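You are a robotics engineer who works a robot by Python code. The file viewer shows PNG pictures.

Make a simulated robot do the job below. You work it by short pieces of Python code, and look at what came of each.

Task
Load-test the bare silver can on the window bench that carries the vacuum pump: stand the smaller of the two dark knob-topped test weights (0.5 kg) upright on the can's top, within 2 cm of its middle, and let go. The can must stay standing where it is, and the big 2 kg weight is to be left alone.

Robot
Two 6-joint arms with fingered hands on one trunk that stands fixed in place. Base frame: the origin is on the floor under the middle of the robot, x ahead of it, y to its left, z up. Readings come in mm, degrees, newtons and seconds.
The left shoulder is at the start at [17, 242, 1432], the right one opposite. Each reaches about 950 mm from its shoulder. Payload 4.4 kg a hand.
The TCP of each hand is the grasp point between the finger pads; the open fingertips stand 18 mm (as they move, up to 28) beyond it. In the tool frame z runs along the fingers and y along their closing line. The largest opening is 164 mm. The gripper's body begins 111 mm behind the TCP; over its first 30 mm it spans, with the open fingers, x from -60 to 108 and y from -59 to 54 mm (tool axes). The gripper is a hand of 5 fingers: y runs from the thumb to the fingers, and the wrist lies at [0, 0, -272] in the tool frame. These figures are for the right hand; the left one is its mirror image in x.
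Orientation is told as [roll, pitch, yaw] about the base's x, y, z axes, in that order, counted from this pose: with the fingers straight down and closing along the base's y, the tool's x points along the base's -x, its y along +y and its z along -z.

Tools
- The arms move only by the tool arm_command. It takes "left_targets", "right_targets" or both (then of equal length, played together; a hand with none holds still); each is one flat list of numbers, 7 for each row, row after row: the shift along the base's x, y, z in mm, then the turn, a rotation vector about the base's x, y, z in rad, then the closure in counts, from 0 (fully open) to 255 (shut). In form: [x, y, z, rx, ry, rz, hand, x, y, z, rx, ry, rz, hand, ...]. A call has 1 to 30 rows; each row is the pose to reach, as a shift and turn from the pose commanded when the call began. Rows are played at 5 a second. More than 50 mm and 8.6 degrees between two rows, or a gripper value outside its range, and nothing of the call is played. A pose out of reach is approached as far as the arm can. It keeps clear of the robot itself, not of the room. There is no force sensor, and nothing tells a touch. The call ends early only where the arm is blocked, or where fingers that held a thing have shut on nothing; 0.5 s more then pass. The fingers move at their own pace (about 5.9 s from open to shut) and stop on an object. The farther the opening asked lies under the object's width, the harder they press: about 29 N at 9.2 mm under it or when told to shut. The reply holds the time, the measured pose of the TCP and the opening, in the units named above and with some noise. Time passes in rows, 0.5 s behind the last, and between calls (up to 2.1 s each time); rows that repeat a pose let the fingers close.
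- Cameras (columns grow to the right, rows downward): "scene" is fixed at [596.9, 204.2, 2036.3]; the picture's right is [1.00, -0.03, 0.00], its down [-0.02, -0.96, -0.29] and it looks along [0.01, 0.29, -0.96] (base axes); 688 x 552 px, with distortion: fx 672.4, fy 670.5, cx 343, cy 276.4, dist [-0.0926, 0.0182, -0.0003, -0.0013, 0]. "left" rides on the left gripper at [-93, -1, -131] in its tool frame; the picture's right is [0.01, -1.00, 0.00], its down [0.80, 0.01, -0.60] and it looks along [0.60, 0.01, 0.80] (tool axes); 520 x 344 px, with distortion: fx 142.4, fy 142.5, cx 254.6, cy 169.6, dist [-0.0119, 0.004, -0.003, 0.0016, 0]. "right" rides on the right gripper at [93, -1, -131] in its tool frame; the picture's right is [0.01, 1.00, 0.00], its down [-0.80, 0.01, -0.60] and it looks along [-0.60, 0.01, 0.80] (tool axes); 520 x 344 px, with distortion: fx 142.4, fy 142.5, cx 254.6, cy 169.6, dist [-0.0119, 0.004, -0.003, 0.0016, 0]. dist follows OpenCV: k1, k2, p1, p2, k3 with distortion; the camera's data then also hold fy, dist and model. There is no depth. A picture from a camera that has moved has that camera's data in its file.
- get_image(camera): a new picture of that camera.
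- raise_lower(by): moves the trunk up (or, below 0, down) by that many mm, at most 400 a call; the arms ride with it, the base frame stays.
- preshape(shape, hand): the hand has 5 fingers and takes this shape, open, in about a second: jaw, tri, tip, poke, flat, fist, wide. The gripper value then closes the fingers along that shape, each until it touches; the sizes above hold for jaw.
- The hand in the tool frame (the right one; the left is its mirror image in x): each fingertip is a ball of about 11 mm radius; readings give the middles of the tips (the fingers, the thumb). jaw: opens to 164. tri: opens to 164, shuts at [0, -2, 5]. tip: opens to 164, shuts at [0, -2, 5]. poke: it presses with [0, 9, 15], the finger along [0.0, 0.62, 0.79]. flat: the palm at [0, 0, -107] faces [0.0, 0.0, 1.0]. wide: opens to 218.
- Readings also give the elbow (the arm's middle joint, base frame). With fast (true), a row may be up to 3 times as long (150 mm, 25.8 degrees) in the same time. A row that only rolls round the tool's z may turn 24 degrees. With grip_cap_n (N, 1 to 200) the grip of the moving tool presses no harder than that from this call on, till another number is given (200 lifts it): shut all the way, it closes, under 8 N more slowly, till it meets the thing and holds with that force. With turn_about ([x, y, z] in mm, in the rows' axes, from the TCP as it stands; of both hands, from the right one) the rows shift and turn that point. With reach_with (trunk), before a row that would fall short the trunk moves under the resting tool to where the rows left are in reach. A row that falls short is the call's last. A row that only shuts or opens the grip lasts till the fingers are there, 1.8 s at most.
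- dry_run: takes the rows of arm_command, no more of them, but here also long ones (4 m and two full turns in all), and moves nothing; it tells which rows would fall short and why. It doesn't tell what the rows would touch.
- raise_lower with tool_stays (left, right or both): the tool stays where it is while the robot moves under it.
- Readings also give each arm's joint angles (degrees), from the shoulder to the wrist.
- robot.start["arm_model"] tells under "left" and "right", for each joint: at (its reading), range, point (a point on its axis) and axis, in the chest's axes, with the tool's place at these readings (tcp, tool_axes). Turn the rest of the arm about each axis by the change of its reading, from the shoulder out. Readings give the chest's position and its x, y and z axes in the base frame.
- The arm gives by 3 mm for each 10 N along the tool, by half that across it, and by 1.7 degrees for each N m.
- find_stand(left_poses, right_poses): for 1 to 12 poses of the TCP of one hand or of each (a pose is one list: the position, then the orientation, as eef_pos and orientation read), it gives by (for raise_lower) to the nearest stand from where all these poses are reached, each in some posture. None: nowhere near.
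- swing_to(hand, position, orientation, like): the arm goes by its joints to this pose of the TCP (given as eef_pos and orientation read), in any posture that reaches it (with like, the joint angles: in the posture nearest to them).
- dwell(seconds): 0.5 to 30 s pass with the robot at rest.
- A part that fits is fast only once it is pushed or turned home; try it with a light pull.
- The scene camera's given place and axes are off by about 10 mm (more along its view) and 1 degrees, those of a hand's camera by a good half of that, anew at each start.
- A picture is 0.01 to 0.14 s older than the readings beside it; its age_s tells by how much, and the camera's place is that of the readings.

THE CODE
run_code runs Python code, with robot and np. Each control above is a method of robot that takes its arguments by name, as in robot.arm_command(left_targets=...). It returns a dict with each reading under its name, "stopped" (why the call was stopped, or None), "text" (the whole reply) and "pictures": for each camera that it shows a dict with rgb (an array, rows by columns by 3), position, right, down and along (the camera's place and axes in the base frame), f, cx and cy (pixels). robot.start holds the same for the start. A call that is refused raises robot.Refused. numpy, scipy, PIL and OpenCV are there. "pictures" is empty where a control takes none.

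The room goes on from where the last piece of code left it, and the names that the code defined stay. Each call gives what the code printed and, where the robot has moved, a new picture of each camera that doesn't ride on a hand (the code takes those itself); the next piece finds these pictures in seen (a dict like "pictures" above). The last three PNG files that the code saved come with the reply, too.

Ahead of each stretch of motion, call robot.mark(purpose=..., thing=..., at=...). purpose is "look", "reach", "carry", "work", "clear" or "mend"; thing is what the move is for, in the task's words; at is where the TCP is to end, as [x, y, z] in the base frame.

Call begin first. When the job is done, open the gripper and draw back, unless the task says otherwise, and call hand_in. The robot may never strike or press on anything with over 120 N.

Request:
begin()

```text
The code runs in /workdir/runs/start0.
clock: 0.0
left_eef_pos: [382.2, 563.5, 1222.2]
left_orientation: [0.0, 0.3, 0.0]
left_width: 163.9
left_shape: jaw
left_fingertips: [[-43.4, 92.6, 5.8], [-14.3, 93.0, 5.7], [14.8, 91.3, 5.6], [42.6, 93.0, 5.5], [0.2, -97.0, 2.4]]
left_joint angles: [-7.5, 110.1, 0.0, 100.7, -71.5, 79.1, -82.0]
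left_elbow: [49.0, 575.9, 1548.5]
right_eef_pos: [662.5, -240.3, 1101.0]
right_orientation: [0.0, 0.1, 0.0]
right_width: 163.7
right_shape: jaw
right_fingertips: [[43.3, 92.4, 7.6], [14.0, 92.8, 7.2], [-13.3, 93.4, 6.8], [-43.8, 93.2, 6.8], [0.1, -95.7, 4.3]]
right_joint angles: [55.5, 15.7, 0.0, 60.1, 17.9, -113.8, -81.2]
right_elbow: [345.6, -282.0, 1268.3]
trunk travel left (down, up): [-684.0, 58.0]
chest position: [8.9, 4.1, 1431.8]
chest axes: [[1.0, 0.0, -0.0069], [0.0, 1.0, -0.0027], [0.0069, 0.0027, 1.0]]
at 0 s; pictures: scene
```

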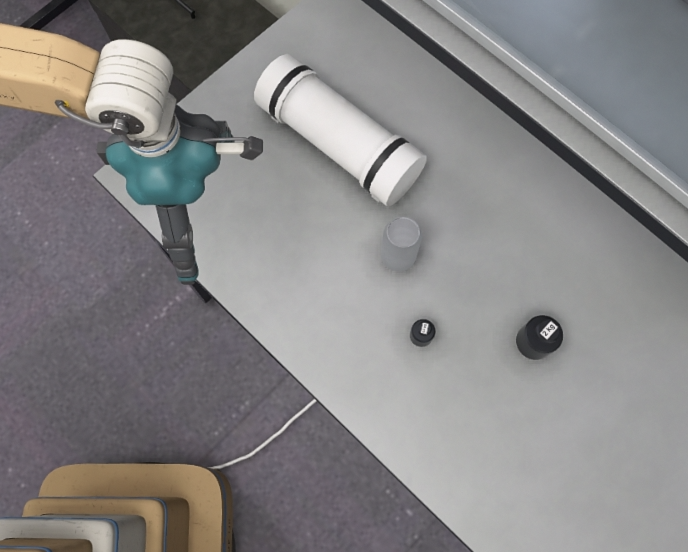

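```python
from PIL import Image
import cv2
print({k:v for k,v in robot.start.items() if k not in('pictures','text')})
P={}
for c in ['scene','left','right']:
    r=robot.get_image(camera=c)
    p=r['pictures'][c]; P[c]=p
    print(c,{k:v for k,v in p.items() if k!='rgb'})
Image.fromarray(P['scene']['rgb']).crop((340,180,600,390)).resize((1300,1050),Image.LANCZOS).save('s.png')
for c in ['left','right']:
    Image.fromarray(P[c]['rgb']).resize((1040,688),Image.LANCZOS).save(c+'.png')
```

```text
{'stopped': None, 'clock': 0.0, 'left_eef_pos': [382.2, 563.5, 1222.2], 'left_orientation': [0.0, 0.3, 0.0], 'left_width': 163.9, 'left_shape': 'jaw', 'left_fingertips': [[-43.4, 92.6, 5.8], [-14.3, 93.0, 5.7], [14.8, 91.3, 5.6], [42.6, 93.0, 5.5], [0.2, -97.0, 2.4]], 'left_joint angles': [-7.5, 110.1, 0.0, 100.7, -71.5, 79.1, -82.0], 'left_elbow': [49.0, 575.9, 1548.5], 'right_eef_pos': [662.5, -240.3, 1101.0], 'right_orientation': [0.0, 0.1, 0.0], 'right_width': 163.7, 'right_shape': 'jaw', 'right_fingertips': [[43.3, 92.4, 7.6], [14.0, 92.8, 7.2], [-13.3, 93.4, 6.8], [-43.8, 93.2, 6.8], [0.1, -95.7, 4.3]], 'right_joint angles': [55.5, 15.7, 0.0, 60.1, 17.9, -113.8, -81.2], 'right_elbow': [345.6, -282.0, 1268.3], 'trunk travel left (down, up)': [-684.0, 58.0], 'chest position': [8.9, 4.1, 1431.8], 'chest axes': [[1.0, 0.0, -0.0069], [0.0, 1.0, -0.0027], [0.0069, 0.0027, 1.0]], 'arm_model': {'left': {'at': [-7.51, 110.12, 0.0, 100.67, -71.47, 79.06, -82.02], 'range': [[-66.0, 170.0], [-23.0, 147.0], [0.0, 0.0], [2.0, 144.0], [-164.0, 164.0], [-115.0, 115.0], [-172.0, 172.0]], 'point': [[11.3, 166.6, 1.6], [8.5, 238.5, 1.9], [9.0, 338.0, 38.7], [40.7, 571.4, 120.7], [148.3, 586.0, 111.6], [364.5, 555.9, 71.5], [365.0, 556.2, 16.5]], 'axis': [[0.0018, -0.9545, -0.2981], [0.9922, 0.039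, -0.1188], [0.0, 0.0, 0.0], [-0.1249, 0.3439, -0.9306], [-0.9742, 0.1353, 0.1808], [0.1387, 0.9903, 0.0059], [-0.0099, -0.0045, 0.9999]], 'slides': [False, False, False, False, False, False, False], 'tcp': [367.2, 557.2, -200.5], 'tool_axes': [[-1.0, -0.0001, -0.0099], [-0.0001, 1.0, 0.0045], [0.0099, 0.0045, -0.9999]]}, 'right': {'at': [55.5, 15.67, 0.0, 60.09, 17.93, -113.81, -81.2], 'range': [[-66.0, 170.0], [-23.0, 147.0], [0.0, 0.0], [2.0, 144.0], [-164.0, 164.0], [-115.0, 115.0], [-172.0, 172.0]], 'point': [[11.3, -174.3, 0.7], [28.7, -243.5, 9.4], [116.5, -258.4, -48.3], [338.5, -285.8, -158.6], [445.9, -278.7, -142.0], [645.5, -247.9, -50.0], [646.2, -247.7, -105.0]], 'axis': [[-0.0018, -0.9561, 0.293], [-0.5617, -0.2414, -0.7914], [0.0, 0.0, 0.0], [0.0201, -0.9602, 0.2787], [0.8993, 0.1392, 0.4147], [0.1536, -0.9881, -0.0015], [0.0117, 0.0034, -0.9999]], 'slides': [False, False, False, False, False, False, False], 'tcp': [648.7, -246.9, -321.9], 'tool_axes': [[-0.9999, -0.0006, -0.0117], [-0.0006, 1.0, 0.0034], [0.0117, 0.0034, -0.9999]]}}}
scene {'position': array([ 596.9,  204.2, 2036.3]), 'right': array([ 0.9997, -0.0252,  0.    ]), 'down': array([-0.0241, -0.9552, -0.295 ]), 'along': array([ 0.0074,  0.2949, -0.9555]), 'f': 672.4, 'cx': 343.0, 'cy': 276.4, 'fy': 670.5, 'dist': array([-0.0926,  0.0182, -0.0003, -0.0013,  0.    ]), 'model': 'radial', 'age_s': 0.025}
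left {'position': array([ 474.5,  562.3, 1353.1]), 'right': array([-0.0105, -0.9999,  0.0017]), 'down': array([-0.798 ,  0.0094,  0.6026]), 'along': array([-0.6026,  0.0049, -0.798 ]), 'f': 142.4, 'cx': 254.6, 'cy': 169.6, 'fy': 142.5, 'dist': array([-0.0119,  0.004 , -0.003 ,  0.0016,  0.    ]), 'model': 'radial', 'age_s': 0.028}
right {'position': array([ 568.2, -241.4, 1232.1]), 'right': array([-0.0122,  0.9999, -0.0012]), 'down': array([0.8014, 0.0106, 0.5981]), 'along': array([ 0.598 ,  0.0064, -0.8015]), 'f': 142.4, 'cx': 254.6, 'cy': 169.6, 'fy': 142.5, 'dist': array([-0.0119,  0.004 , -0.003 ,  0.0016,  0.    ]), 'model': 'radial', 'age_s': 0.026}
at 0 s; pictures: s.png, left.png, right.png
```

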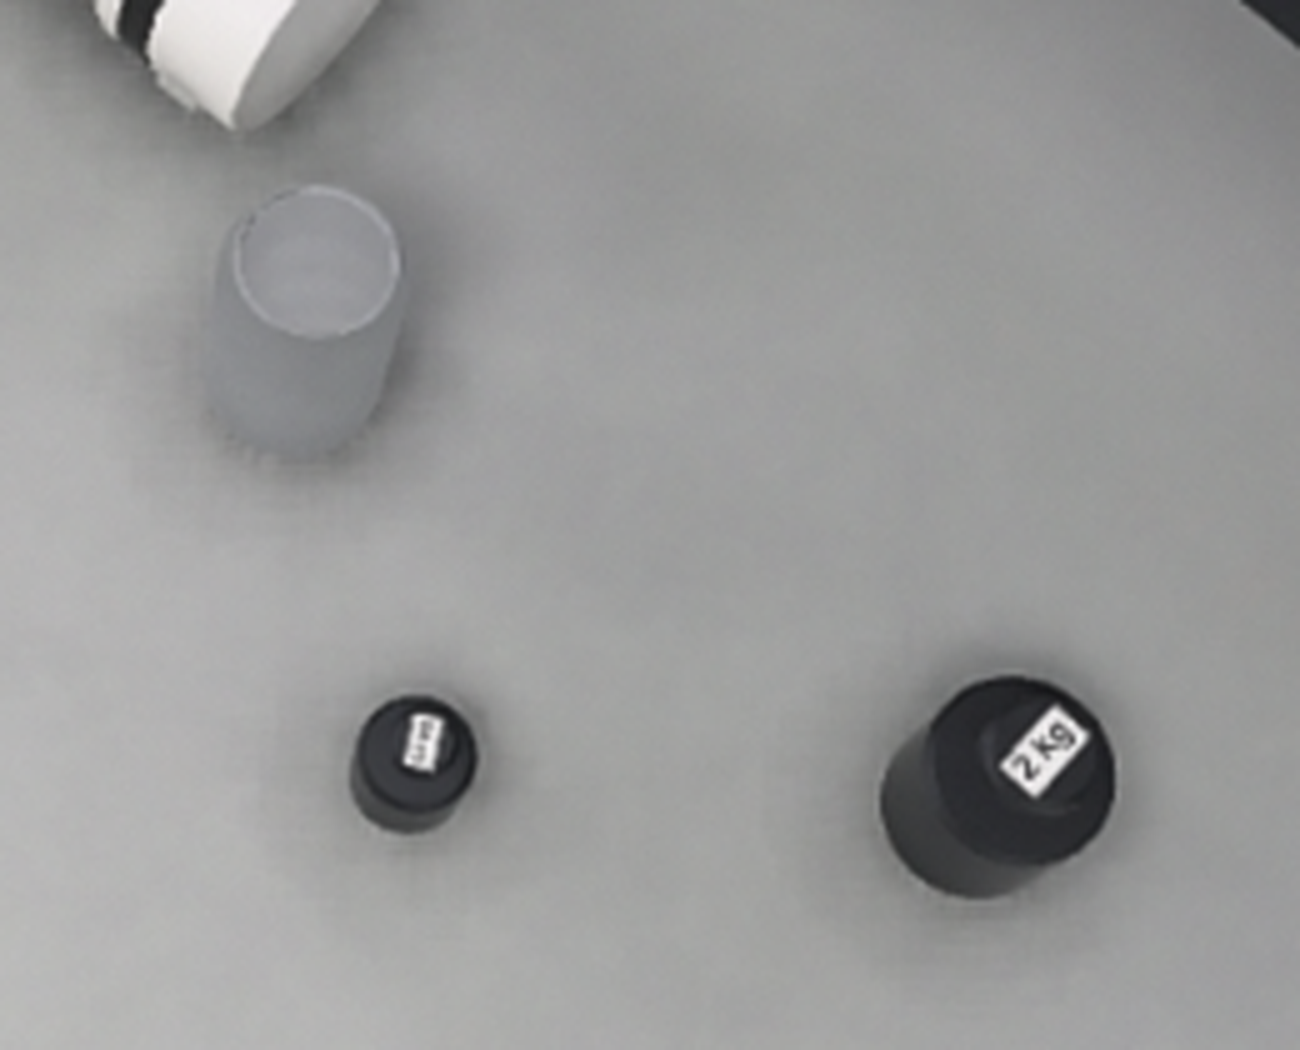

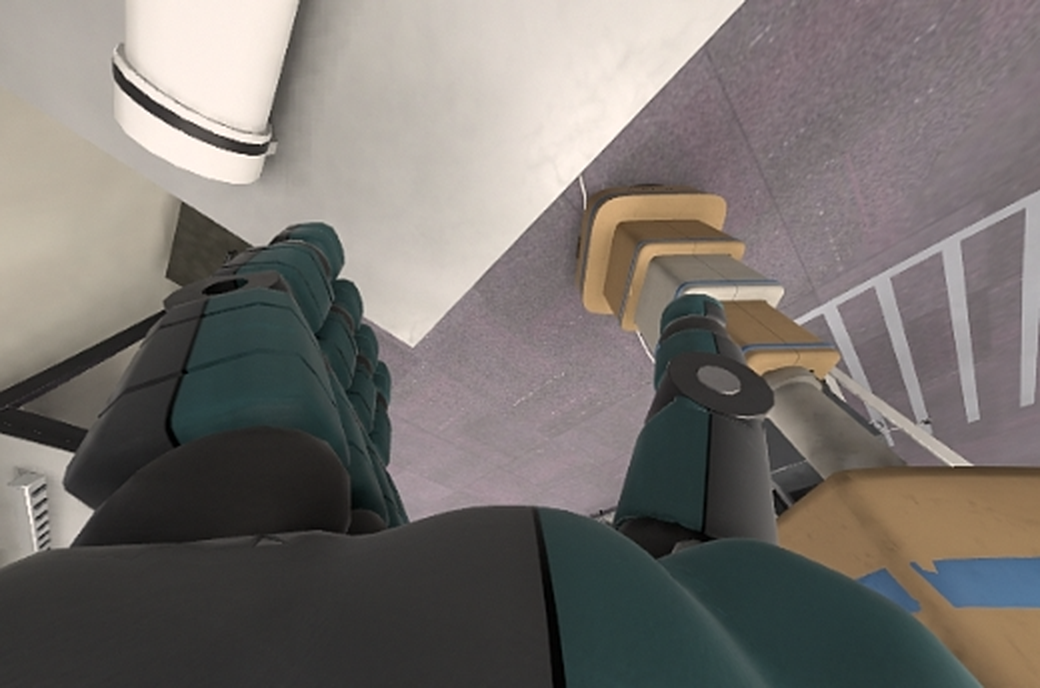

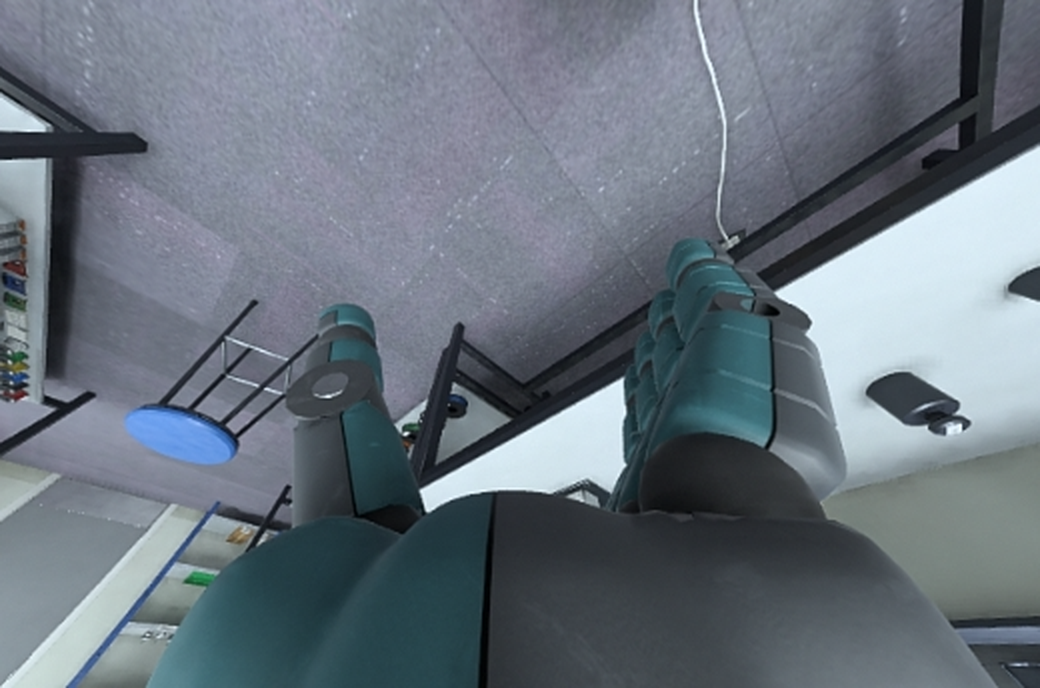

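```python
def K(p): return np.array([[p['f'],0,p['cx']],[0,p.get('fy',p['f']),p['cy']],[0,0,1]])
def Rm(p): 
    M=np.array([p['right'],p['down'],p['along']]); U,_,V=np.linalg.svd(M); return U@V
def ray(p,uv):
    n=cv2.undistortPointsIter(np.array([[uv]],float),K(p),np.array(p['dist']),None,None,(3,100,1e-9))[0,0]
    d=Rm(p).T@np.array([n[0],n[1],1]); return np.array(p['position']),d/np.linalg.norm(d)
def proj(p,X):
    X=np.atleast_2d(X).astype(float); Y=(X-p['position'])@Rm(p).T
    return cv2.projectPoints(Y,np.zeros(3),np.zeros(3),K(p),np.array(p['dist']))[0][:,0]
def atz(p,uv,z):
    o,d=ray(p,uv); return o+d*(z-o[2])/d[2]
def tri(rs):
    A=sum(np.eye(3)-np.outer(d,d) for o,d in rs); b=sum((np.eye(3)-np.outer(d,d))@o for o,d in rs)
    X=np.linalg.solve(A,b); return X,[np.linalg.norm(np.cross(X-o,d)) for o,d in rs]
np.set_printoptions(precision=1,suppress=True)
print('corner',tri([ray(P['scene'],(93.5,176)),ray(P['left'],(413/2,347/2))]))
print('2kg label',tri([ray(P['scene'],(340+1045/5-.5,180+750/5-.5)),ray(P['right'],(952/2-.5,427/2-.5))]))
print('2kg base',tri([ray(P['scene'],(340+975/5-.5,180+805/5-.5)),ray(P['right'],(888/2-.5,388/2-.5))]))
Image.fromarray(P['right']['rgb']).crop((400,110,520,240)).resize((960,1040),Image.LANCZOS).save('r.png')
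Image.fromarray(P['scene']['rgb']).resize((1376,1104),Image.LANCZOS).save('s.png')
```

```text
corner (array([169.2, 731.2, 968.7]), [np.float64(0.22336019334846072), np.float64(0.22336019334833698)])
2kg label (array([935.4, 436.9, 964.2]), [np.float64(5.79066242634306), np.float64(5.790662426342818)])
2kg base (array([937.3, 435.6, 878.6]), [np.float64(3.979606551820877), np.float64(3.979606551820878)])
at 0 s; pictures: r.png, s.png
```

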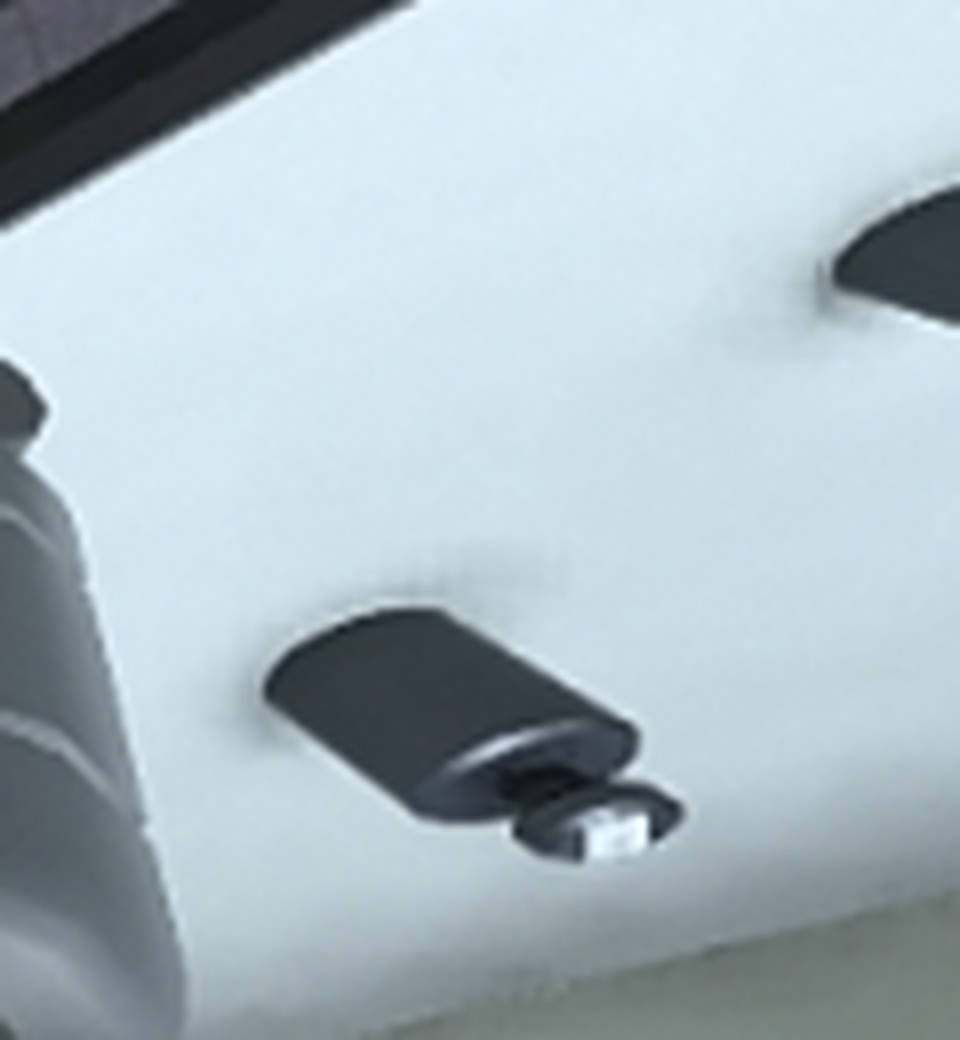

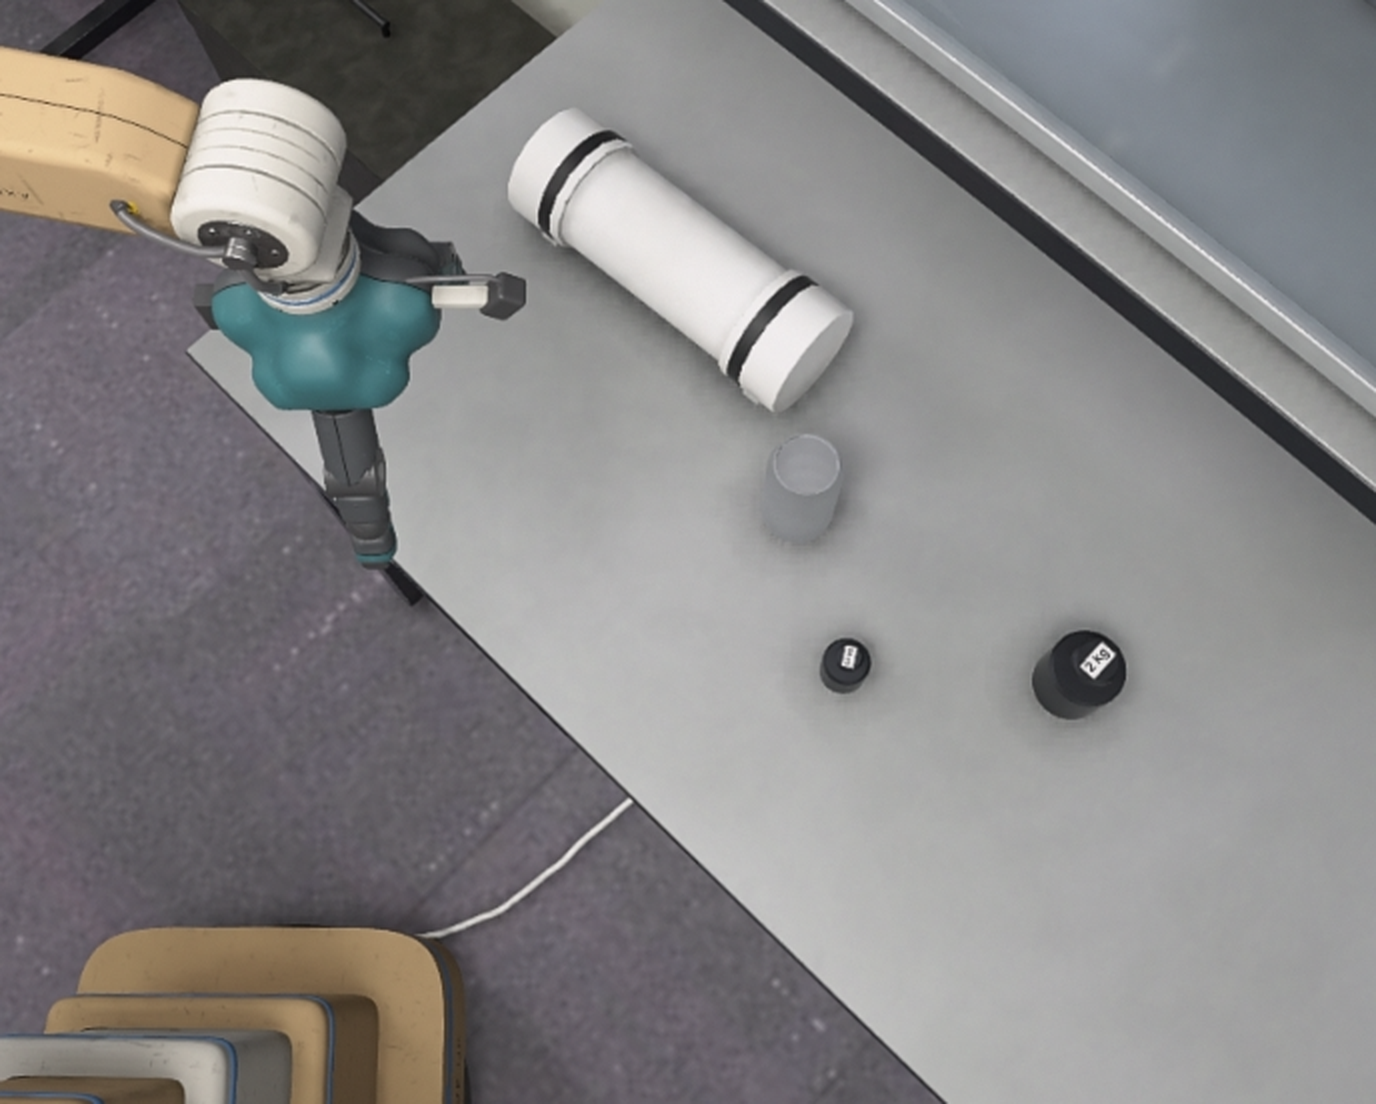

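```python
def h(uv): return (uv[0]/2-.25,uv[1]/2-.25)
for z in [840,860,880,900,920]:
    out=[]
    for c,pts in [('scene',[(188,352),(947,1102)]),('left',[(413,347),(745,1)]),('right',[(422,487),(1038,146)])]:
        a,b=[atz(P[c],h(q),z)[:2] for q in pts]
        d=(b-a)/np.linalg.norm(b-a); n=np.array([d[1],-d[0]]); 
        if n[0]<0:n=-n
        out.append((c,round(np.degrees(np.arctan2(n[1],n[0])),1),round(n@(a-[550,300]),1),a,b))
    print(z); [print('  ',o) for o in out]
    S=P['scene']; f=lambda u,v:(340+u/5-.4,180+v/5-.4)
    print('   small base',atz(S,f(408,775),z),'can base',atz(S,f(295,375),z),'big',atz(S,f(975,805),z), atz(P['right'],(400+360/8-.44,110+665/8-.44),z))
from scipy.spatial.transform import Rotation as Rot
R0=np.diag([-1.,1,-1])
def Rt(o): return Rot.from_euler('xyz',o,degrees=True).as_matrix()@R0
s=robot.start
print(proj(S,np.array(s['left_eef_pos'])+Rt(s['left_orientation'])@np.array(s['left_fingertips'][4]))*2, proj(S,P['left']['position'])*2)
```

```text
840
   ('scene', np.float64(44.3), np.float64(37.1), array([118.2, 795. ]), array([813.4,  83.5]))
   ('left', np.float64(45.6), np.float64(12.1), array([ 68.3, 788.9]), array([586.9, 280.7]))
   ('right', np.float64(43.9), np.float64(61.6), array([1386.6, -481.3]), array([584.9, 352.6]))
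   small base [745.5 458.8 840. ] can base [711.9 613.8 840. ] big [952.8 441.7 840. ] [968.2 510.  840. ]
860
   ('scene', np.float64(44.3), np.float64(35.9), array([126.2, 785.1]), array([809.8,  85.5]))
   ('left', np.float64(45.6), np.float64(16.8), array([ 84.1, 780.1]), array([582.5, 291.7]))
   ('right', np.float64(43.9), np.float64(40.0), array([1344.8, -469.1]), array([584. , 322.3]))
   small base [743.  454.6 860. ] can base [710. 607. 860.] big [946.8 437.7 860. ] [947.8 471.6 860. ]
880
   ('scene', np.float64(44.3), np.float64(34.7), array([134.2, 775.2]), array([806.1,  87.5]))
   ('left', np.float64(45.6), np.float64(21.6), array([100. , 771.2]), array([578.1, 302.7]))
   ('right', np.float64(43.9), np.float64(18.4), array([1303.1, -456.8]), array([583.2, 292. ]))
   small base [740.5 450.3 880. ] can base [708.1 600.1 880. ] big [940.9 433.7 880. ] [927.4 433.3 880. ]
900
   ('scene', np.float64(44.3), np.float64(33.5), array([142.2, 765.3]), array([802.5,  89.5]))
   ('left', np.float64(45.6), np.float64(26.4), array([115.8, 762.4]), array([573.7, 313.7]))
   ('right', np.float64(43.9), np.float64(-3.2), array([1261.3, -444.6]), array([582.3, 261.7]))
   small base [738.1 446.1 900. ] can base [706.2 593.3 900. ] big [934.9 429.7 900. ] [907. 395. 900.]
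920
   ('scene', np.float64(44.3), np.float64(32.3), array([150.2, 755.5]), array([798.9,  91.6]))
   ('left', np.float64(45.6), np.float64(31.1), array([131.6, 753.6]), array([569.3, 324.6]))
   ('right', np.float64(43.9), np.float64(-24.8), array([1219.6, -432.4]), array([581.5, 231.4]))
   small base [735.6 441.8 920. ] can base [704.2 586.4 920. ] big [929.  425.8 920. ] [886.6 356.7 920. ]
[[339.9 545.7]] [[453.9 310.5]]
at 0 s; pictures: none, as the robot has not moved
```

```python
p0=np.array(s['left_eef_pos']); Rs=Rt(s['left_orientation'])
def row(p,R,g,pc,Rc): return list(np.array(p)-pc)+list(Rot.from_matrix(R@Rc.T).as_rotvec())+[g]
for yaw in [10,20]:
  for t in [20,25,30,35,40]:
    R=Rt([0,-t,yaw])
    rows=row([680,440,1030],R,0,p0,Rs)+row([717,452,905],R,0,p0,Rs)+row([717,452,1060],R,0,p0,Rs)+row([685,602,1060],R,0,p0,Rs)+row([685,602,1020],R,0,p0,Rs)
    r=robot.dry_run(left_targets=[float(x) for x in rows])
    print(yaw,t,R[:,2].round(2),r['text'][:600])
```

```text
10 20 [ 0.3  0.1 -0.9] every row is in reach
left fingertips at the last pose, as now bent (base frame): [[703.0, 700.0, 1032.0], [676.0, 695.0, 1022.0], [650.0, 691.0, 1012.0], [624.0, 686.0, 1002.0], [695.0, 506.0, 1020.0]]
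10 25 [ 0.4  0.1 -0.9] every row is in reach
left fingertips at the last pose, as now bent (base frame): [[702.0, 700.0, 1036.0], [676.0, 695.0, 1023.0], [651.0, 691.0, 1011.0], [625.0, 686.0, 999.0], [695.0, 506.0, 1020.0]]
10 30 [ 0.5  0.1 -0.9] every row is in reach
left fingertips at the last pose, as now bent (base frame): [[701.0, 700.0, 1039.0], [676.0, 695.0, 1024.0], [652.0, 691.0, 1010.0], [628.0, 687.0, 996.0], [696.0, 506.0, 1020.0]]
10 35 [ 0.6  0.1 -0.8] every row is in reach
left fingertips at the last pose, as now bent (base frame): [[699.0, 699.0, 1043.0], [676.0, 695.0, 1026.0], [653.0, 691.0, 1010.0], [630.0, 687.0, 993.0], [696.0, 506.0, 1020.0]]
10 40 [ 0.6  0.1 -0.8] every row is in reach
left fingertips at the last pose, as now bent (base frame): [[697.0, 699.0, 1046.0], [676.0, 695.0, 1027.0], [655.0, 692.0, 1009.0], [633.0, 688.0, 990.0], [696.0, 506.0, 1020.0]]
20 20 [ 0.3  0.1 -0.9] every row is in reach
left fingertips at the last pose, as now bent (base frame): [[685.0, 703.0, 1032.0], [660.0, 694.0, 1022.0], [635.0, 685.0, 1012.0], [610.0, 676.0, 1002.0], [711.0, 510.0, 1020.0]]
20 25 [ 0.4  0.1 -0.9] every row is in reach
left fingertips at the last pose, as now bent (base frame): [[684.0, 703.0, 1036.0], [660.0, 694.0, 1023.0], [636.0, 685.0, 1011.0], [611.0, 676.0, 999.0], [712.0, 510.0, 1020.0]]
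20 30 [ 0.5  0.2 -0.9] every row is in reach
left fingertips at the last pose, as now bent (base frame): [[683.0, 702.0, 1039.0], [660.0, 694.0, 1024.0], [637.0, 686.0, 1010.0], [614.0, 677.0, 996.0], [712.0, 511.0, 1020.0]]
20 35 [ 0.5  0.2 -0.8] left hand would fall short: row 2, 3 (row 2: joint 4 at its end (1 is at the shoulder); short by 110.0 mm and 1.0 degrees; another posture of the arm reaches the last pose; with reach_with the robot looks for a place from which the rows are in reach)
left fingertips at the last pose, as now bent (base frame): [[682.0, 702.0, 1043.0], [660.0, 694.0, 1026.0], [638.0, 686.0, 1010.0], [616.0, 678.0, 993.0], [712.0, 511.0, 1020.0]]
20 40 [ 0.6  0.2 -0.8] left hand would fall short: row 1, 2, 3 (row 1: joint 4 at its end (1 is at the shoulder); short by 14.0 mm and 2.0 degrees; another posture of the arm reaches the last pose; with reach_with the robot looks for a place from which the rows are in reach)
left fingertips at the last pose, as now bent (base frame): [[680.0, 701.0, 1046.0], [659.0, 694.0, 1027.0], [639.0, 686.0, 1009.0], [618.0, 679.0, 990.0], [712.0, 511.0, 1020.0]]
at 0 s; pictures: scene
```

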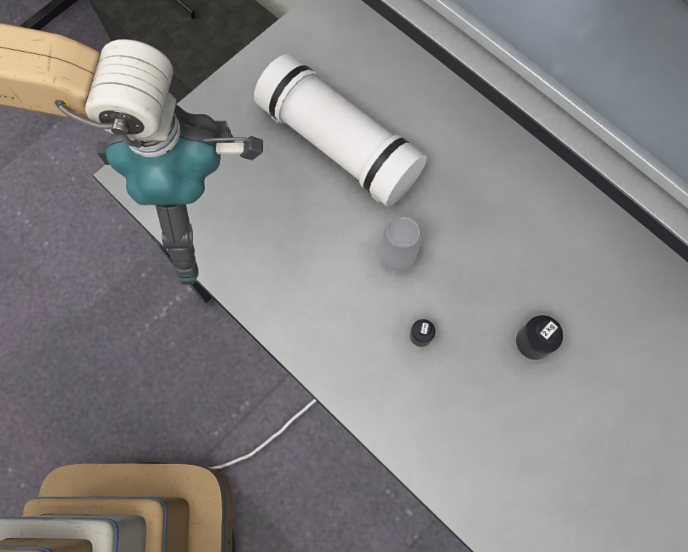

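```python
from scipy.optimize import least_squares
M=s['arm_model']['left']
def fk(q,st=s):
    T=np.eye(4)
    for a,q0,qq,pt in zip(M['axis'],M['at'],q,M['point']):
        a=np.array(a)
        if np.linalg.norm(a)<.1: continue
        R=Rot.from_rotvec(a/np.linalg.norm(a)*np.radians(qq-q0)).as_matrix()
        Ti=np.eye(4);Ti[:3,:3]=R;Ti[:3,3]=np.array(pt)-R@pt; T=T@Ti
    C=np.array(st['chest axes']).T
    return np.array(st['chest position'])+C@(T[:3,:3]@M['tcp']+T[:3,3]), C@T[:3,:3]@np.array(M['tool_axes']).T
print(fk(s['left_joint angles'])[0],p0)
def ik(p,R,q0):
    def f(x):
        q=[x[0],x[1],0,*x[2:]]; a,b=fk(q)
        return np.r_[a-p,300*Rot.from_matrix(b@R.T).as_rotvec()]
    rg=np.array([r for i,r in enumerate(M['range']) if i!=2])
    r=least_squares(f,np.clip(np.delete(q0,2),rg[:,0]+.1,rg[:,1]-.1),bounds=rg.T)
    return np.insert(r.x,2,0),np.linalg.norm(r.fun)
for yaw in [10,20]:
  for t in [0,10,15,20,25,30,35]:
    R=Rt([0,-t,yaw]); q=np.array(s['left_joint angles'])
    print(yaw,t)
    for p in [[550,500,1130],[680,440,1030],[717,452,905],[685,602,1020]]:
        q,e=ik(np.array(p),R,q); print('    ',p,q,round(e,1))
    rows=row([680,440,1030],R,0,p0,Rs)+row([717,452,905],R,0,p0,Rs)+row([717,452,1060],R,0,p0,Rs)+row([685,602,1060],R,0,p0,Rs)+row([685,602,1020],R,0,p0,Rs)
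    print(robot.dry_run(left_targets=[float(x) for x in rows])['text'].split('\n')[0])
    print(robot.find_stand(left_poses=[[717,452,905,0,-t,yaw],[685,602,1060,0,-t,yaw],[685,602,1020,0,-t,yaw]])['text'])
```

```text
[ 374.5  560.7 1227.2] [ 382.2  563.5 1222.2]
10 0
     [550, 500, 1130] [  37.8   47.8    0.    74.7 -134.6  115.   -80.3] 4.5
     [680, 440, 1030] [  68.    29.9    0.    10.1 -158.3   82.5  -95.5] 2.4
     [717, 452, 905] [  59.1   26.3    0.    10.1 -157.6   66.3  -95.1] 58.8
     [685, 602, 1020] [  62.8   40.5    0.    10.1 -153.7   75.6 -106.8] 55.2
left hand would fall short: row 2, 3, 4, 5 (row 2: the arm is stretched; short by 118.0 mm and 0.0 degrees; no clear posture reaches the last pose from here; with reach_with the robot looks for a place from which the rows are in reach)
by: None
10 10
     [550, 500, 1130] [  29.9   51.8    0.    87.  -130.1  107.   -74.2] 0.0
     [680, 440, 1030] [  47.8   31.1    0.    49.7 -154.    90.5  -86.2] 0.0
     [717, 452, 905] [  57.9   26.2    0.    10.1 -156.1   59.1  -96. ] 27.2
     [685, 602, 1020] [  61.4   41.3    0.    10.1 -149.4   69.3 -108.8] 23.7
left hand would fall short: row 2, 3, 4, 5 (row 2: the arm is stretched; short by 38.0 mm and 0.0 degrees; the last pose is in reach with the trunk moved by -200.0 mm; with reach_with the robot looks for a place from which the rows are in reach)
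by: None
10 15
     [550, 500, 1130] [  25.6   54.1    0.    92.4 -128.5  101.5  -71.4] 0.0
     [680, 440, 1030] [  42.5   31.5    0.    58.8 -153.4   88.7  -83.7] 0.0
     [717, 452, 905] [  57.1   26.2    0.    10.1 -155.1   55.1  -96.6] 12.2
     [685, 602, 1020] [  60.6   41.7    0.    10.1 -146.9   65.9 -110.1] 8.5
left hand would fall short: row 2 (row 2: the arm is stretched; short by 6.0 mm and 0.0 degrees; another posture of the arm reaches the last pose; with reach_with the robot looks for a place from which the rows are in reach)
by: None
10 20
     [550, 500, 1130] [  21.3   56.4    0.    97.3 -127.7   95.5  -68.7] 0.0
     [680, 440, 1030] [  37.8   31.8    0.    66.2 -153.3   85.9  -81.7] 0.0
     [717, 452, 905] [  51.3   26.1    0.    20.2 -155.    55.3  -94.5] 0.0
     [685, 602, 1020] [  50.7   42.5    0.    27.2 -143.1   68.5 -105.3] 0.0
every row is in reach
by: None
10 25
     [550, 500, 1130] [  16.9   58.6    0.   101.7 -127.8   89.   -66. ] 0.0
     [680, 440, 1030] [  33.6   32.     0.    72.2 -153.7   82.3  -79.8] 0.0
     [717, 452, 905] [  42.3   26.1    0.    36.4 -156.    56.7  -90.2] 0.0
     [685, 602, 1020] [  42.2   43.5    0.    40.7 -140.1   67.5 -100.7] 0.0
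every row is in reach
by: None
10 30
     [550, 500, 1130] [  12.4   60.7    0.   105.6 -128.9   82.2  -63.3] 0.0
     [680, 440, 1030] [  29.6   32.     0.    77.3 -154.6   78.1  -78.3] 0.0
     [717, 452, 905] [  36.7   25.8    0.    44.9 -156.9   54.1  -87.9] 0.0
     [685, 602, 1020] [  36.2   44.2    0.    49.2 -138.2   64.   -97.7] 0.0
every row is in reach
by: -200.0
10 35
     [550, 500, 1130] [   8.    62.4    0.   109.  -131.    75.3  -60.3] 0.0
     [680, 440, 1030] [  25.9   31.8    0.    81.4 -156.    73.3  -76.8] 0.0
     [717, 452, 905] [  32.3   25.5    0.    50.6 -158.    50.1  -86.1] 0.0
     [685, 602, 1020] [  31.2   44.8    0.    55.3 -136.9   59.2  -95.5] 0.0
every row is in reach
by: -200.0
20 0
     [550, 500, 1130] [  37.8   47.8    0.    74.7 -134.6  115.   -70.3] 4.5
     [680, 440, 1030] [  68.    29.9    0.    10.1 -158.3   82.5  -85.5] 2.4
     [717, 452, 905] [  59.1   26.3    0.    10.1 -157.6   66.3  -85.1] 58.8
     [685, 602, 1020] [  62.8   40.5    0.    10.1 -153.7   75.6  -96.8] 55.2
left hand would fall short: row 2, 3, 4, 5 (row 2: the arm is stretched; short by 118.0 mm and 0.0 degrees; no clear posture reaches the last pose from here; it does with the tool turned by [10.0, -28.0, 0.0] degrees about the base axes; with reach_with the robot looks for a place from which the rows are in reach)
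by: None
20 10
     [550, 500, 1130] [  30.3   50.7    0.    87.5 -132.7  108.4  -64.3] 0.0
     [680, 440, 1030] [  48.    30.3    0.    49.9 -156.3   90.9  -75.8] 0.0
     [717, 452, 905] [  58.1   25.6    0.    10.1 -158.5   59.1  -84.5] 27.0
     [685, 602, 1020] [  61.7   40.7    0.    10.1 -151.6   69.   -97.7] 22.1
left hand would fall short: row 2, 3, 4, 5 (row 2: the arm is stretched; short by 37.0 mm and 0.0 degrees; the last pose is in reach with the trunk moved by -150.0 mm; with reach_with the robot looks for a place from which the rows are in reach)
by: None
20 15
     [550, 500, 1130] [  26.4   52.4    0.    93.2 -132.5  103.9  -61.6] 0.0
     [680, 440, 1030] [  42.9   30.3    0.    59.1 -157.    89.6  -73.3] 0.0
     [717, 452, 905] [  57.4   25.2    0.    10.1 -159.    55.1  -84.1] 11.7
     [685, 602, 1020] [  61.    40.8    0.    10.1 -150.4   65.5  -98.4] 6.0
left hand would fall short: row 2 (row 2: the arm is stretched; short by 6.0 mm and 0.0 degrees; another posture of the arm reaches the last pose; with reach_with the robot looks for a place from which the rows are in reach)
by: None
20 20
     [550, 500, 1130] [  22.4   53.9    0.    98.3 -133.1   99.   -58.9] 0.0
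     [680, 440, 1030] [  38.4   30.1    0.    66.5 -158.3   87.3  -71.2] 0.0
     [717, 452, 905] [  51.3   24.9    0.    21.4 -160.6   56.1  -80.9] 0.0
     [685, 602, 1020] [  49.2   41.5    0.    31.5 -147.6   69.7  -91.7] 0.0
every row is in reach
by: None
20 25
     [550, 500, 1130] [  18.5   55.3    0.   102.9 -134.5   94.   -56.3] 0.0
     [680, 440, 1030] [  34.4   29.8    0.    72.6 -160.1   84.2  -69.4] 0.0
     [717, 452, 905] [  42.7   24.4    0.    37.1 -163.1   57.7  -76.5] 0.0
     [685, 602, 1020] [  41.5   42.1    0.    44.  -146.4   68.6  -87.1] 0.0
every row is in reach
by: -200.0
20 30
     [550, 500, 1130] [  14.6   56.4    0.   107.1 -136.9   88.8  -53.7] 0.0
     [680, 440, 1030] [  30.6   29.2    0.    77.6 -162.4   80.6  -67.8] 0.0
     [717, 452, 905] [  37.4   24.3    0.    45.  -164.    55.3  -74.8] 4.6
     [685, 602, 1020] [  35.8   42.5    0.    52.4 -146.3   65.4  -83.7] 0.0
every row is in reach
by: -200.0
20 35
     [550, 500, 1130] [  10.8   57.     0.   110.7 -140.3   83.6  -51.2] 0.0
     [680, 440, 1030] [  27.1   29.1    0.    81.7 -164.    76.4  -66.7] 3.5
     [717, 452, 905] [  33.3   24.4    0.    50.1 -164.    51.5  -74.2] 12.2
     [685, 602, 1020] [  31.    42.6    0.    58.6 -146.9   61.1  -80.6] 0.0
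left hand would fall short: row 2, 3 (row 2: joint 4 at its end (1 is at the shoulder); short by 110.0 mm and 1.0 degrees; another posture of the arm reaches the last pose; with reach_with the robot looks for a place from which the rows are in reach)
by: -200.0
at 0 s; pictures: scene
```

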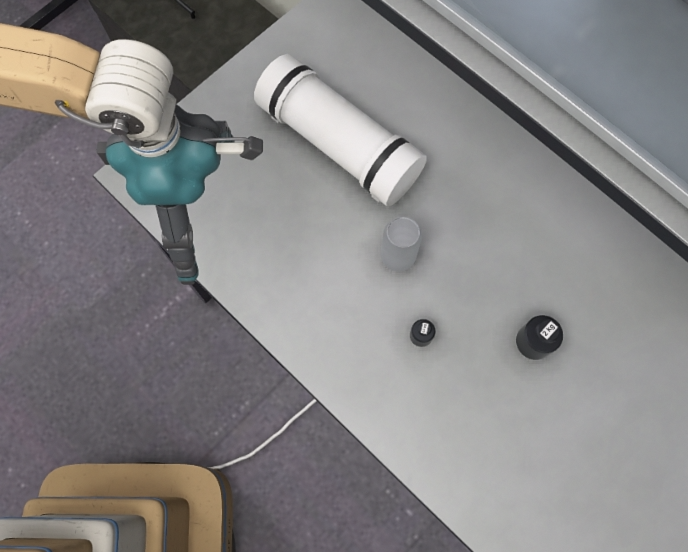

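```python
robot.mark(purpose="reach",thing="0.5 kg test weight",at=[717,452,915])
r=robot.preshape(shape='tri',hand='left'); print(r['text'])
p=robot.get_image(camera='left')['pictures']['left']
Image.fromarray(p['rgb']).resize((1040,688),Image.LANCZOS).save('left.png')
```

```text
clock: 0.9
left_eef_pos: [381.1, 563.2, 1221.5]
left_orientation: [-0.1, 0.4, 0.0]
left_width: 163.9
left_shape: tri
left_fingertips: [[-43.4, 92.6, 5.8], [-14.3, 93.0, 5.7], [14.8, 91.3, 5.6], [42.6, 93.0, 5.5], [0.2, -97.0, 2.4]]
left_joint angles: [-7.6, 110.1, 0.0, 100.6, -71.4, 79.1, -82.1]
left_elbow: [49.0, 575.9, 1548.5]
right_eef_pos: [662.1, -240.1, 1100.8]
right_orientation: [-0.1, 0.1, 0.0]
right_width: 163.7
right_shape: jaw
right_fingertips: [[43.3, 92.4, 7.6], [14.0, 92.8, 7.2], [-13.3, 93.4, 6.8], [-43.8, 93.2, 6.8], [0.1, -95.7, 4.3]]
right_joint angles: [55.5, 15.6, 0.0, 60.1, 17.8, -113.9, -81.2]
right_elbow: [345.6, -282.0, 1268.3]
trunk travel left (down, up): [-684.0, 58.0]
chest position: [8.9, 4.0, 1431.8]
chest axes: [[1.0, 0.0, -0.0069], [0.0, 1.0, -0.0026], [0.0069, 0.0026, 1.0]]
at 1 s; pictures: scene, left.png
```

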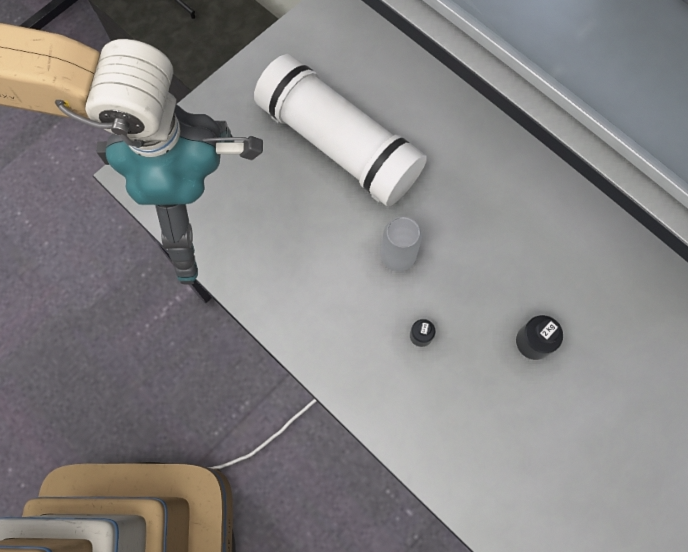

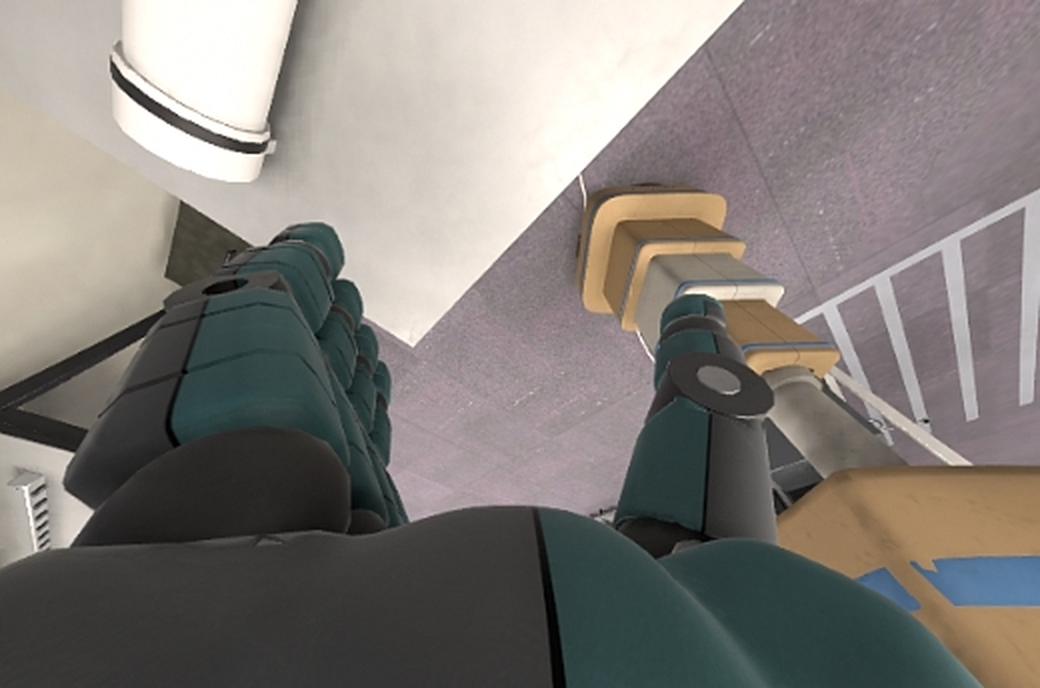

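```python
last=r
def cur(): return np.array(last['left_eef_pos']),Rt(last['left_orientation'])
def ease(u): return u*u*(3-2*u)
def mkrows(p,o,g0,g1,n,via=None):
    pc,Rc=cur(); p=np.array(p,float)
    rv=Rot.from_matrix(Rt(o)@Rc.T).as_rotvec() if o is not None else np.zeros(3)
    pts=[pc]+[np.array(v,float) for v in (via or [])]+[p]
    rows=[]
    for i in range(1,n+1):
        u=ease(i/n); q=list(pts)
        while len(q)>1: q=[a*(1-u)+b*u for a,b in zip(q[:-1],q[1:])]
        rows+=[float(x) for x in list(q[0]-pc)+list(rv*u)]+[int(round(g0+(g1-g0)*i/n))]
    return rows
def show(r): print({k:v for k,v in r.items() if k.startswith('left') or k in('stopped','clock','chest position')})
V=[]
def snap(name='left.png',sc=3):
    p=robot.get_image(camera='left')['pictures']['left']; p['st']=last; V.append(p)
    Image.fromarray(p['rgb']).resize((520*sc,344*sc),Image.LANCZOS).save(name); print(len(V)-1,p['position'])
    return p
rows=mkrows([585,465,1060],[0,-25,10],0,100,11)
print(robot.dry_run(left_targets=rows)['text'])
last=robot.arm_command(left_targets=rows); show(last); snap()
```

```text
every row is in reach
left fingertips at the last pose, as now bent (base frame): [[603.0, 563.0, 1077.0], [577.0, 559.0, 1064.0], [552.0, 554.0, 1052.0], [527.0, 550.0, 1039.0], [597.0, 369.0, 1060.0]]
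{'stopped': None, 'clock': 4.3, 'left_eef_pos': [578.1, 462.6, 1063.0], 'left_orientation': [0.0, -25.5, 10.0], 'left_width': 96.6, 'left_shape': 'tri', 'left_fingertips': [[-42.5, 58.7, 7.4], [-14.0, 59.3, 7.5], [14.5, 58.7, 7.1], [43.1, 58.9, 7.3], [-0.1, -61.8, 3.8]], 'left_joint angles': [17.2, 45.2, 0.0, 99.6, -141.3, 88.9, -69.1], 'left_elbow': [147.6, 486.0, 1208.4], "left joints allow a turn about the tool's z of": [100.0, -240.0], 'chest position': [10.3, 2.8, 1431.3]}
0 [ 604.5  465.8 1221.4]
at 4 s; pictures: scene, left.png
```

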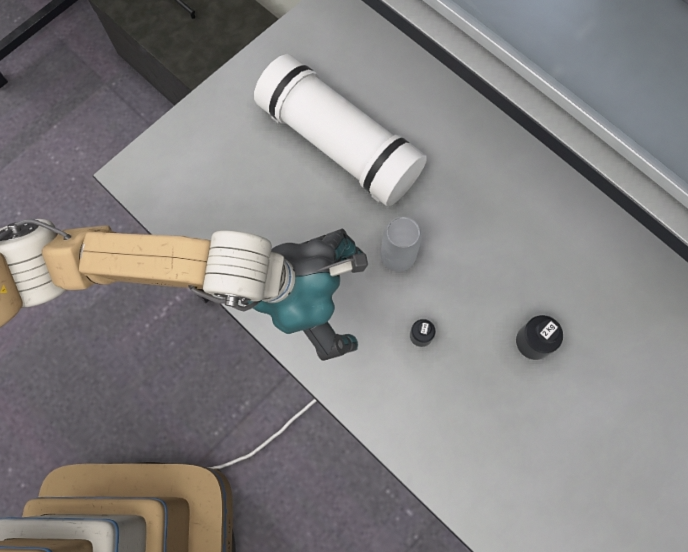

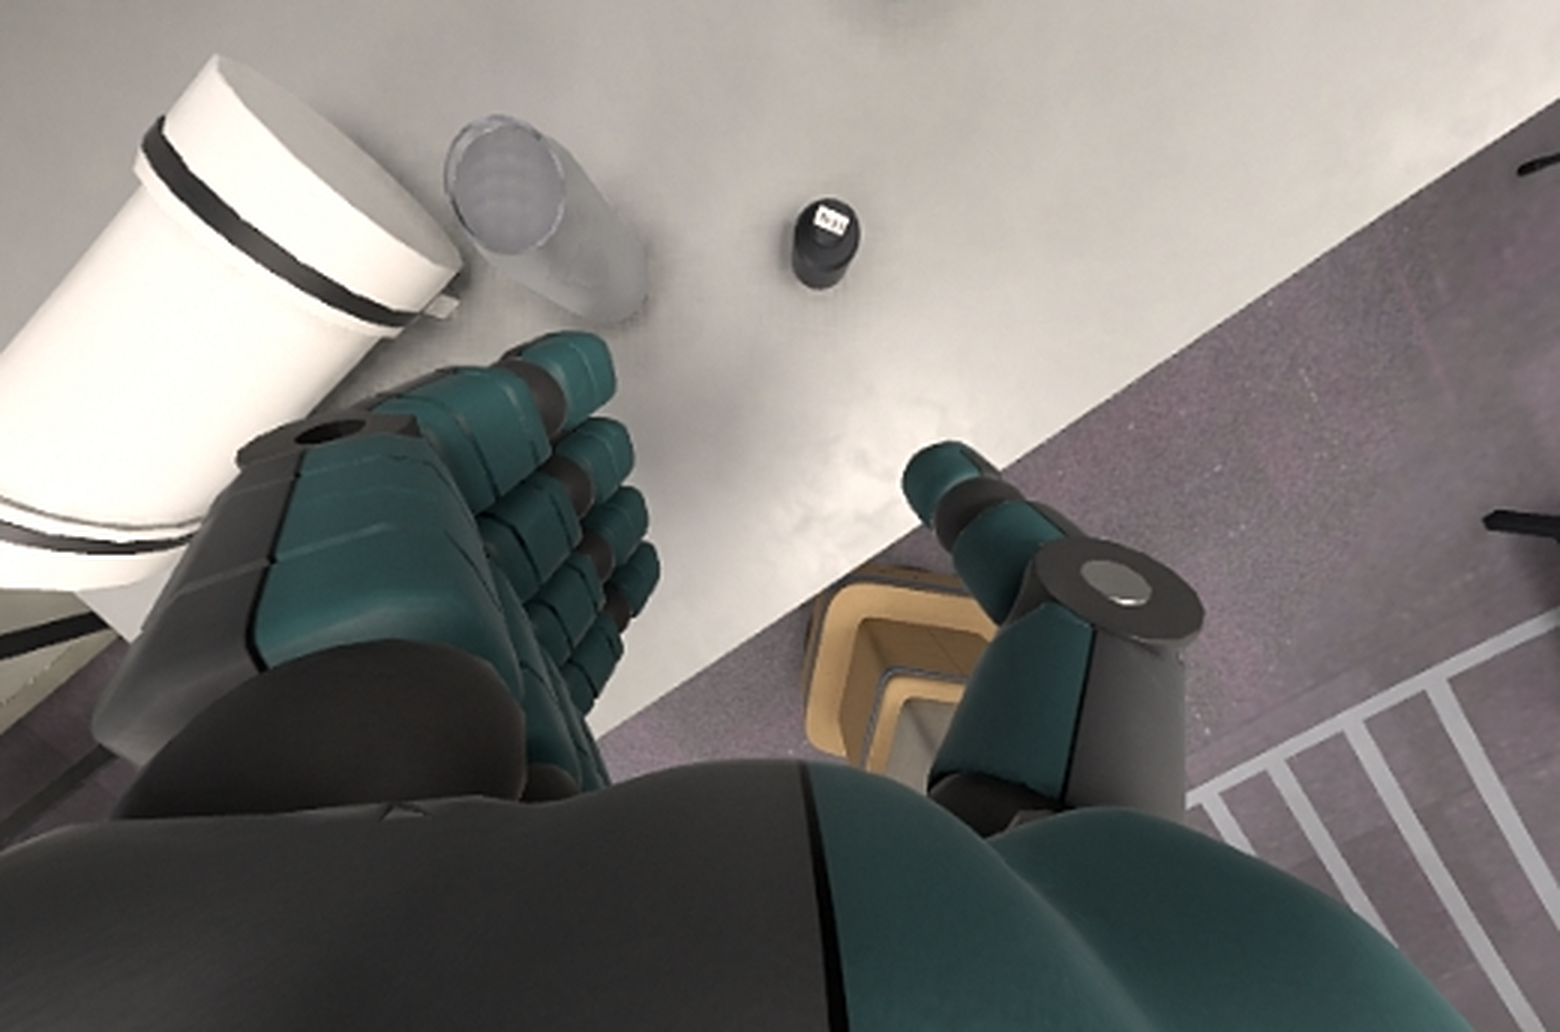

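```python
def avg(c,n=6):
    rs=[robot.get_image(camera=c) for _ in range(n)]
    ps=[r['pictures'][c] for r in rs]; p=dict(ps[-1])
    p['rgb']=np.mean([q['rgb'].astype(float) for q in ps],0).round().astype(np.uint8)
    for k in['position','right','down','along']: p[k]=np.mean([q[k] for q in ps],0)
    print([q['position'] for q in ps][:3], rs[-1]['text'][:300])
    return p
A0=avg('left'); S1=avg('scene')
def crop(p,box,sc,name,curves=None):
    im=np.array(Image.fromarray(p['rgb']).crop(box).resize(((box[2]-box[0])*sc,(box[3]-box[1])*sc),Image.BICUBIC))
    im=(255*(im/255.)**.7).astype(np.uint8)
    for c in curves or []:
        uv=(proj(p,c)-box[:2]+.5)*sc-.5
        for q in uv: cv2.circle(im,(int(round(q[0])),int(round(q[1]))),1,(255,0,0),-1)
    Image.fromarray(im).save(name)
crop(A0,(250,55,300,105),20,'w.png'); crop(A0,(135,30,225,120),12,'c.png'); crop(S1,(370,205,450,355),8,'s.png')
```

```text
[array([ 604.5,  465.8, 1221.4]), array([ 604.5,  465.8, 1221.4]), array([ 604.5,  465.8, 1221.4])] taken
[array([ 596.9,  204.2, 2036.3]), array([ 596.9,  204.2, 2036.3]), array([ 596.9,  204.2, 2036.3])] taken
at 4 s; pictures: w.png, c.png, s.png
```

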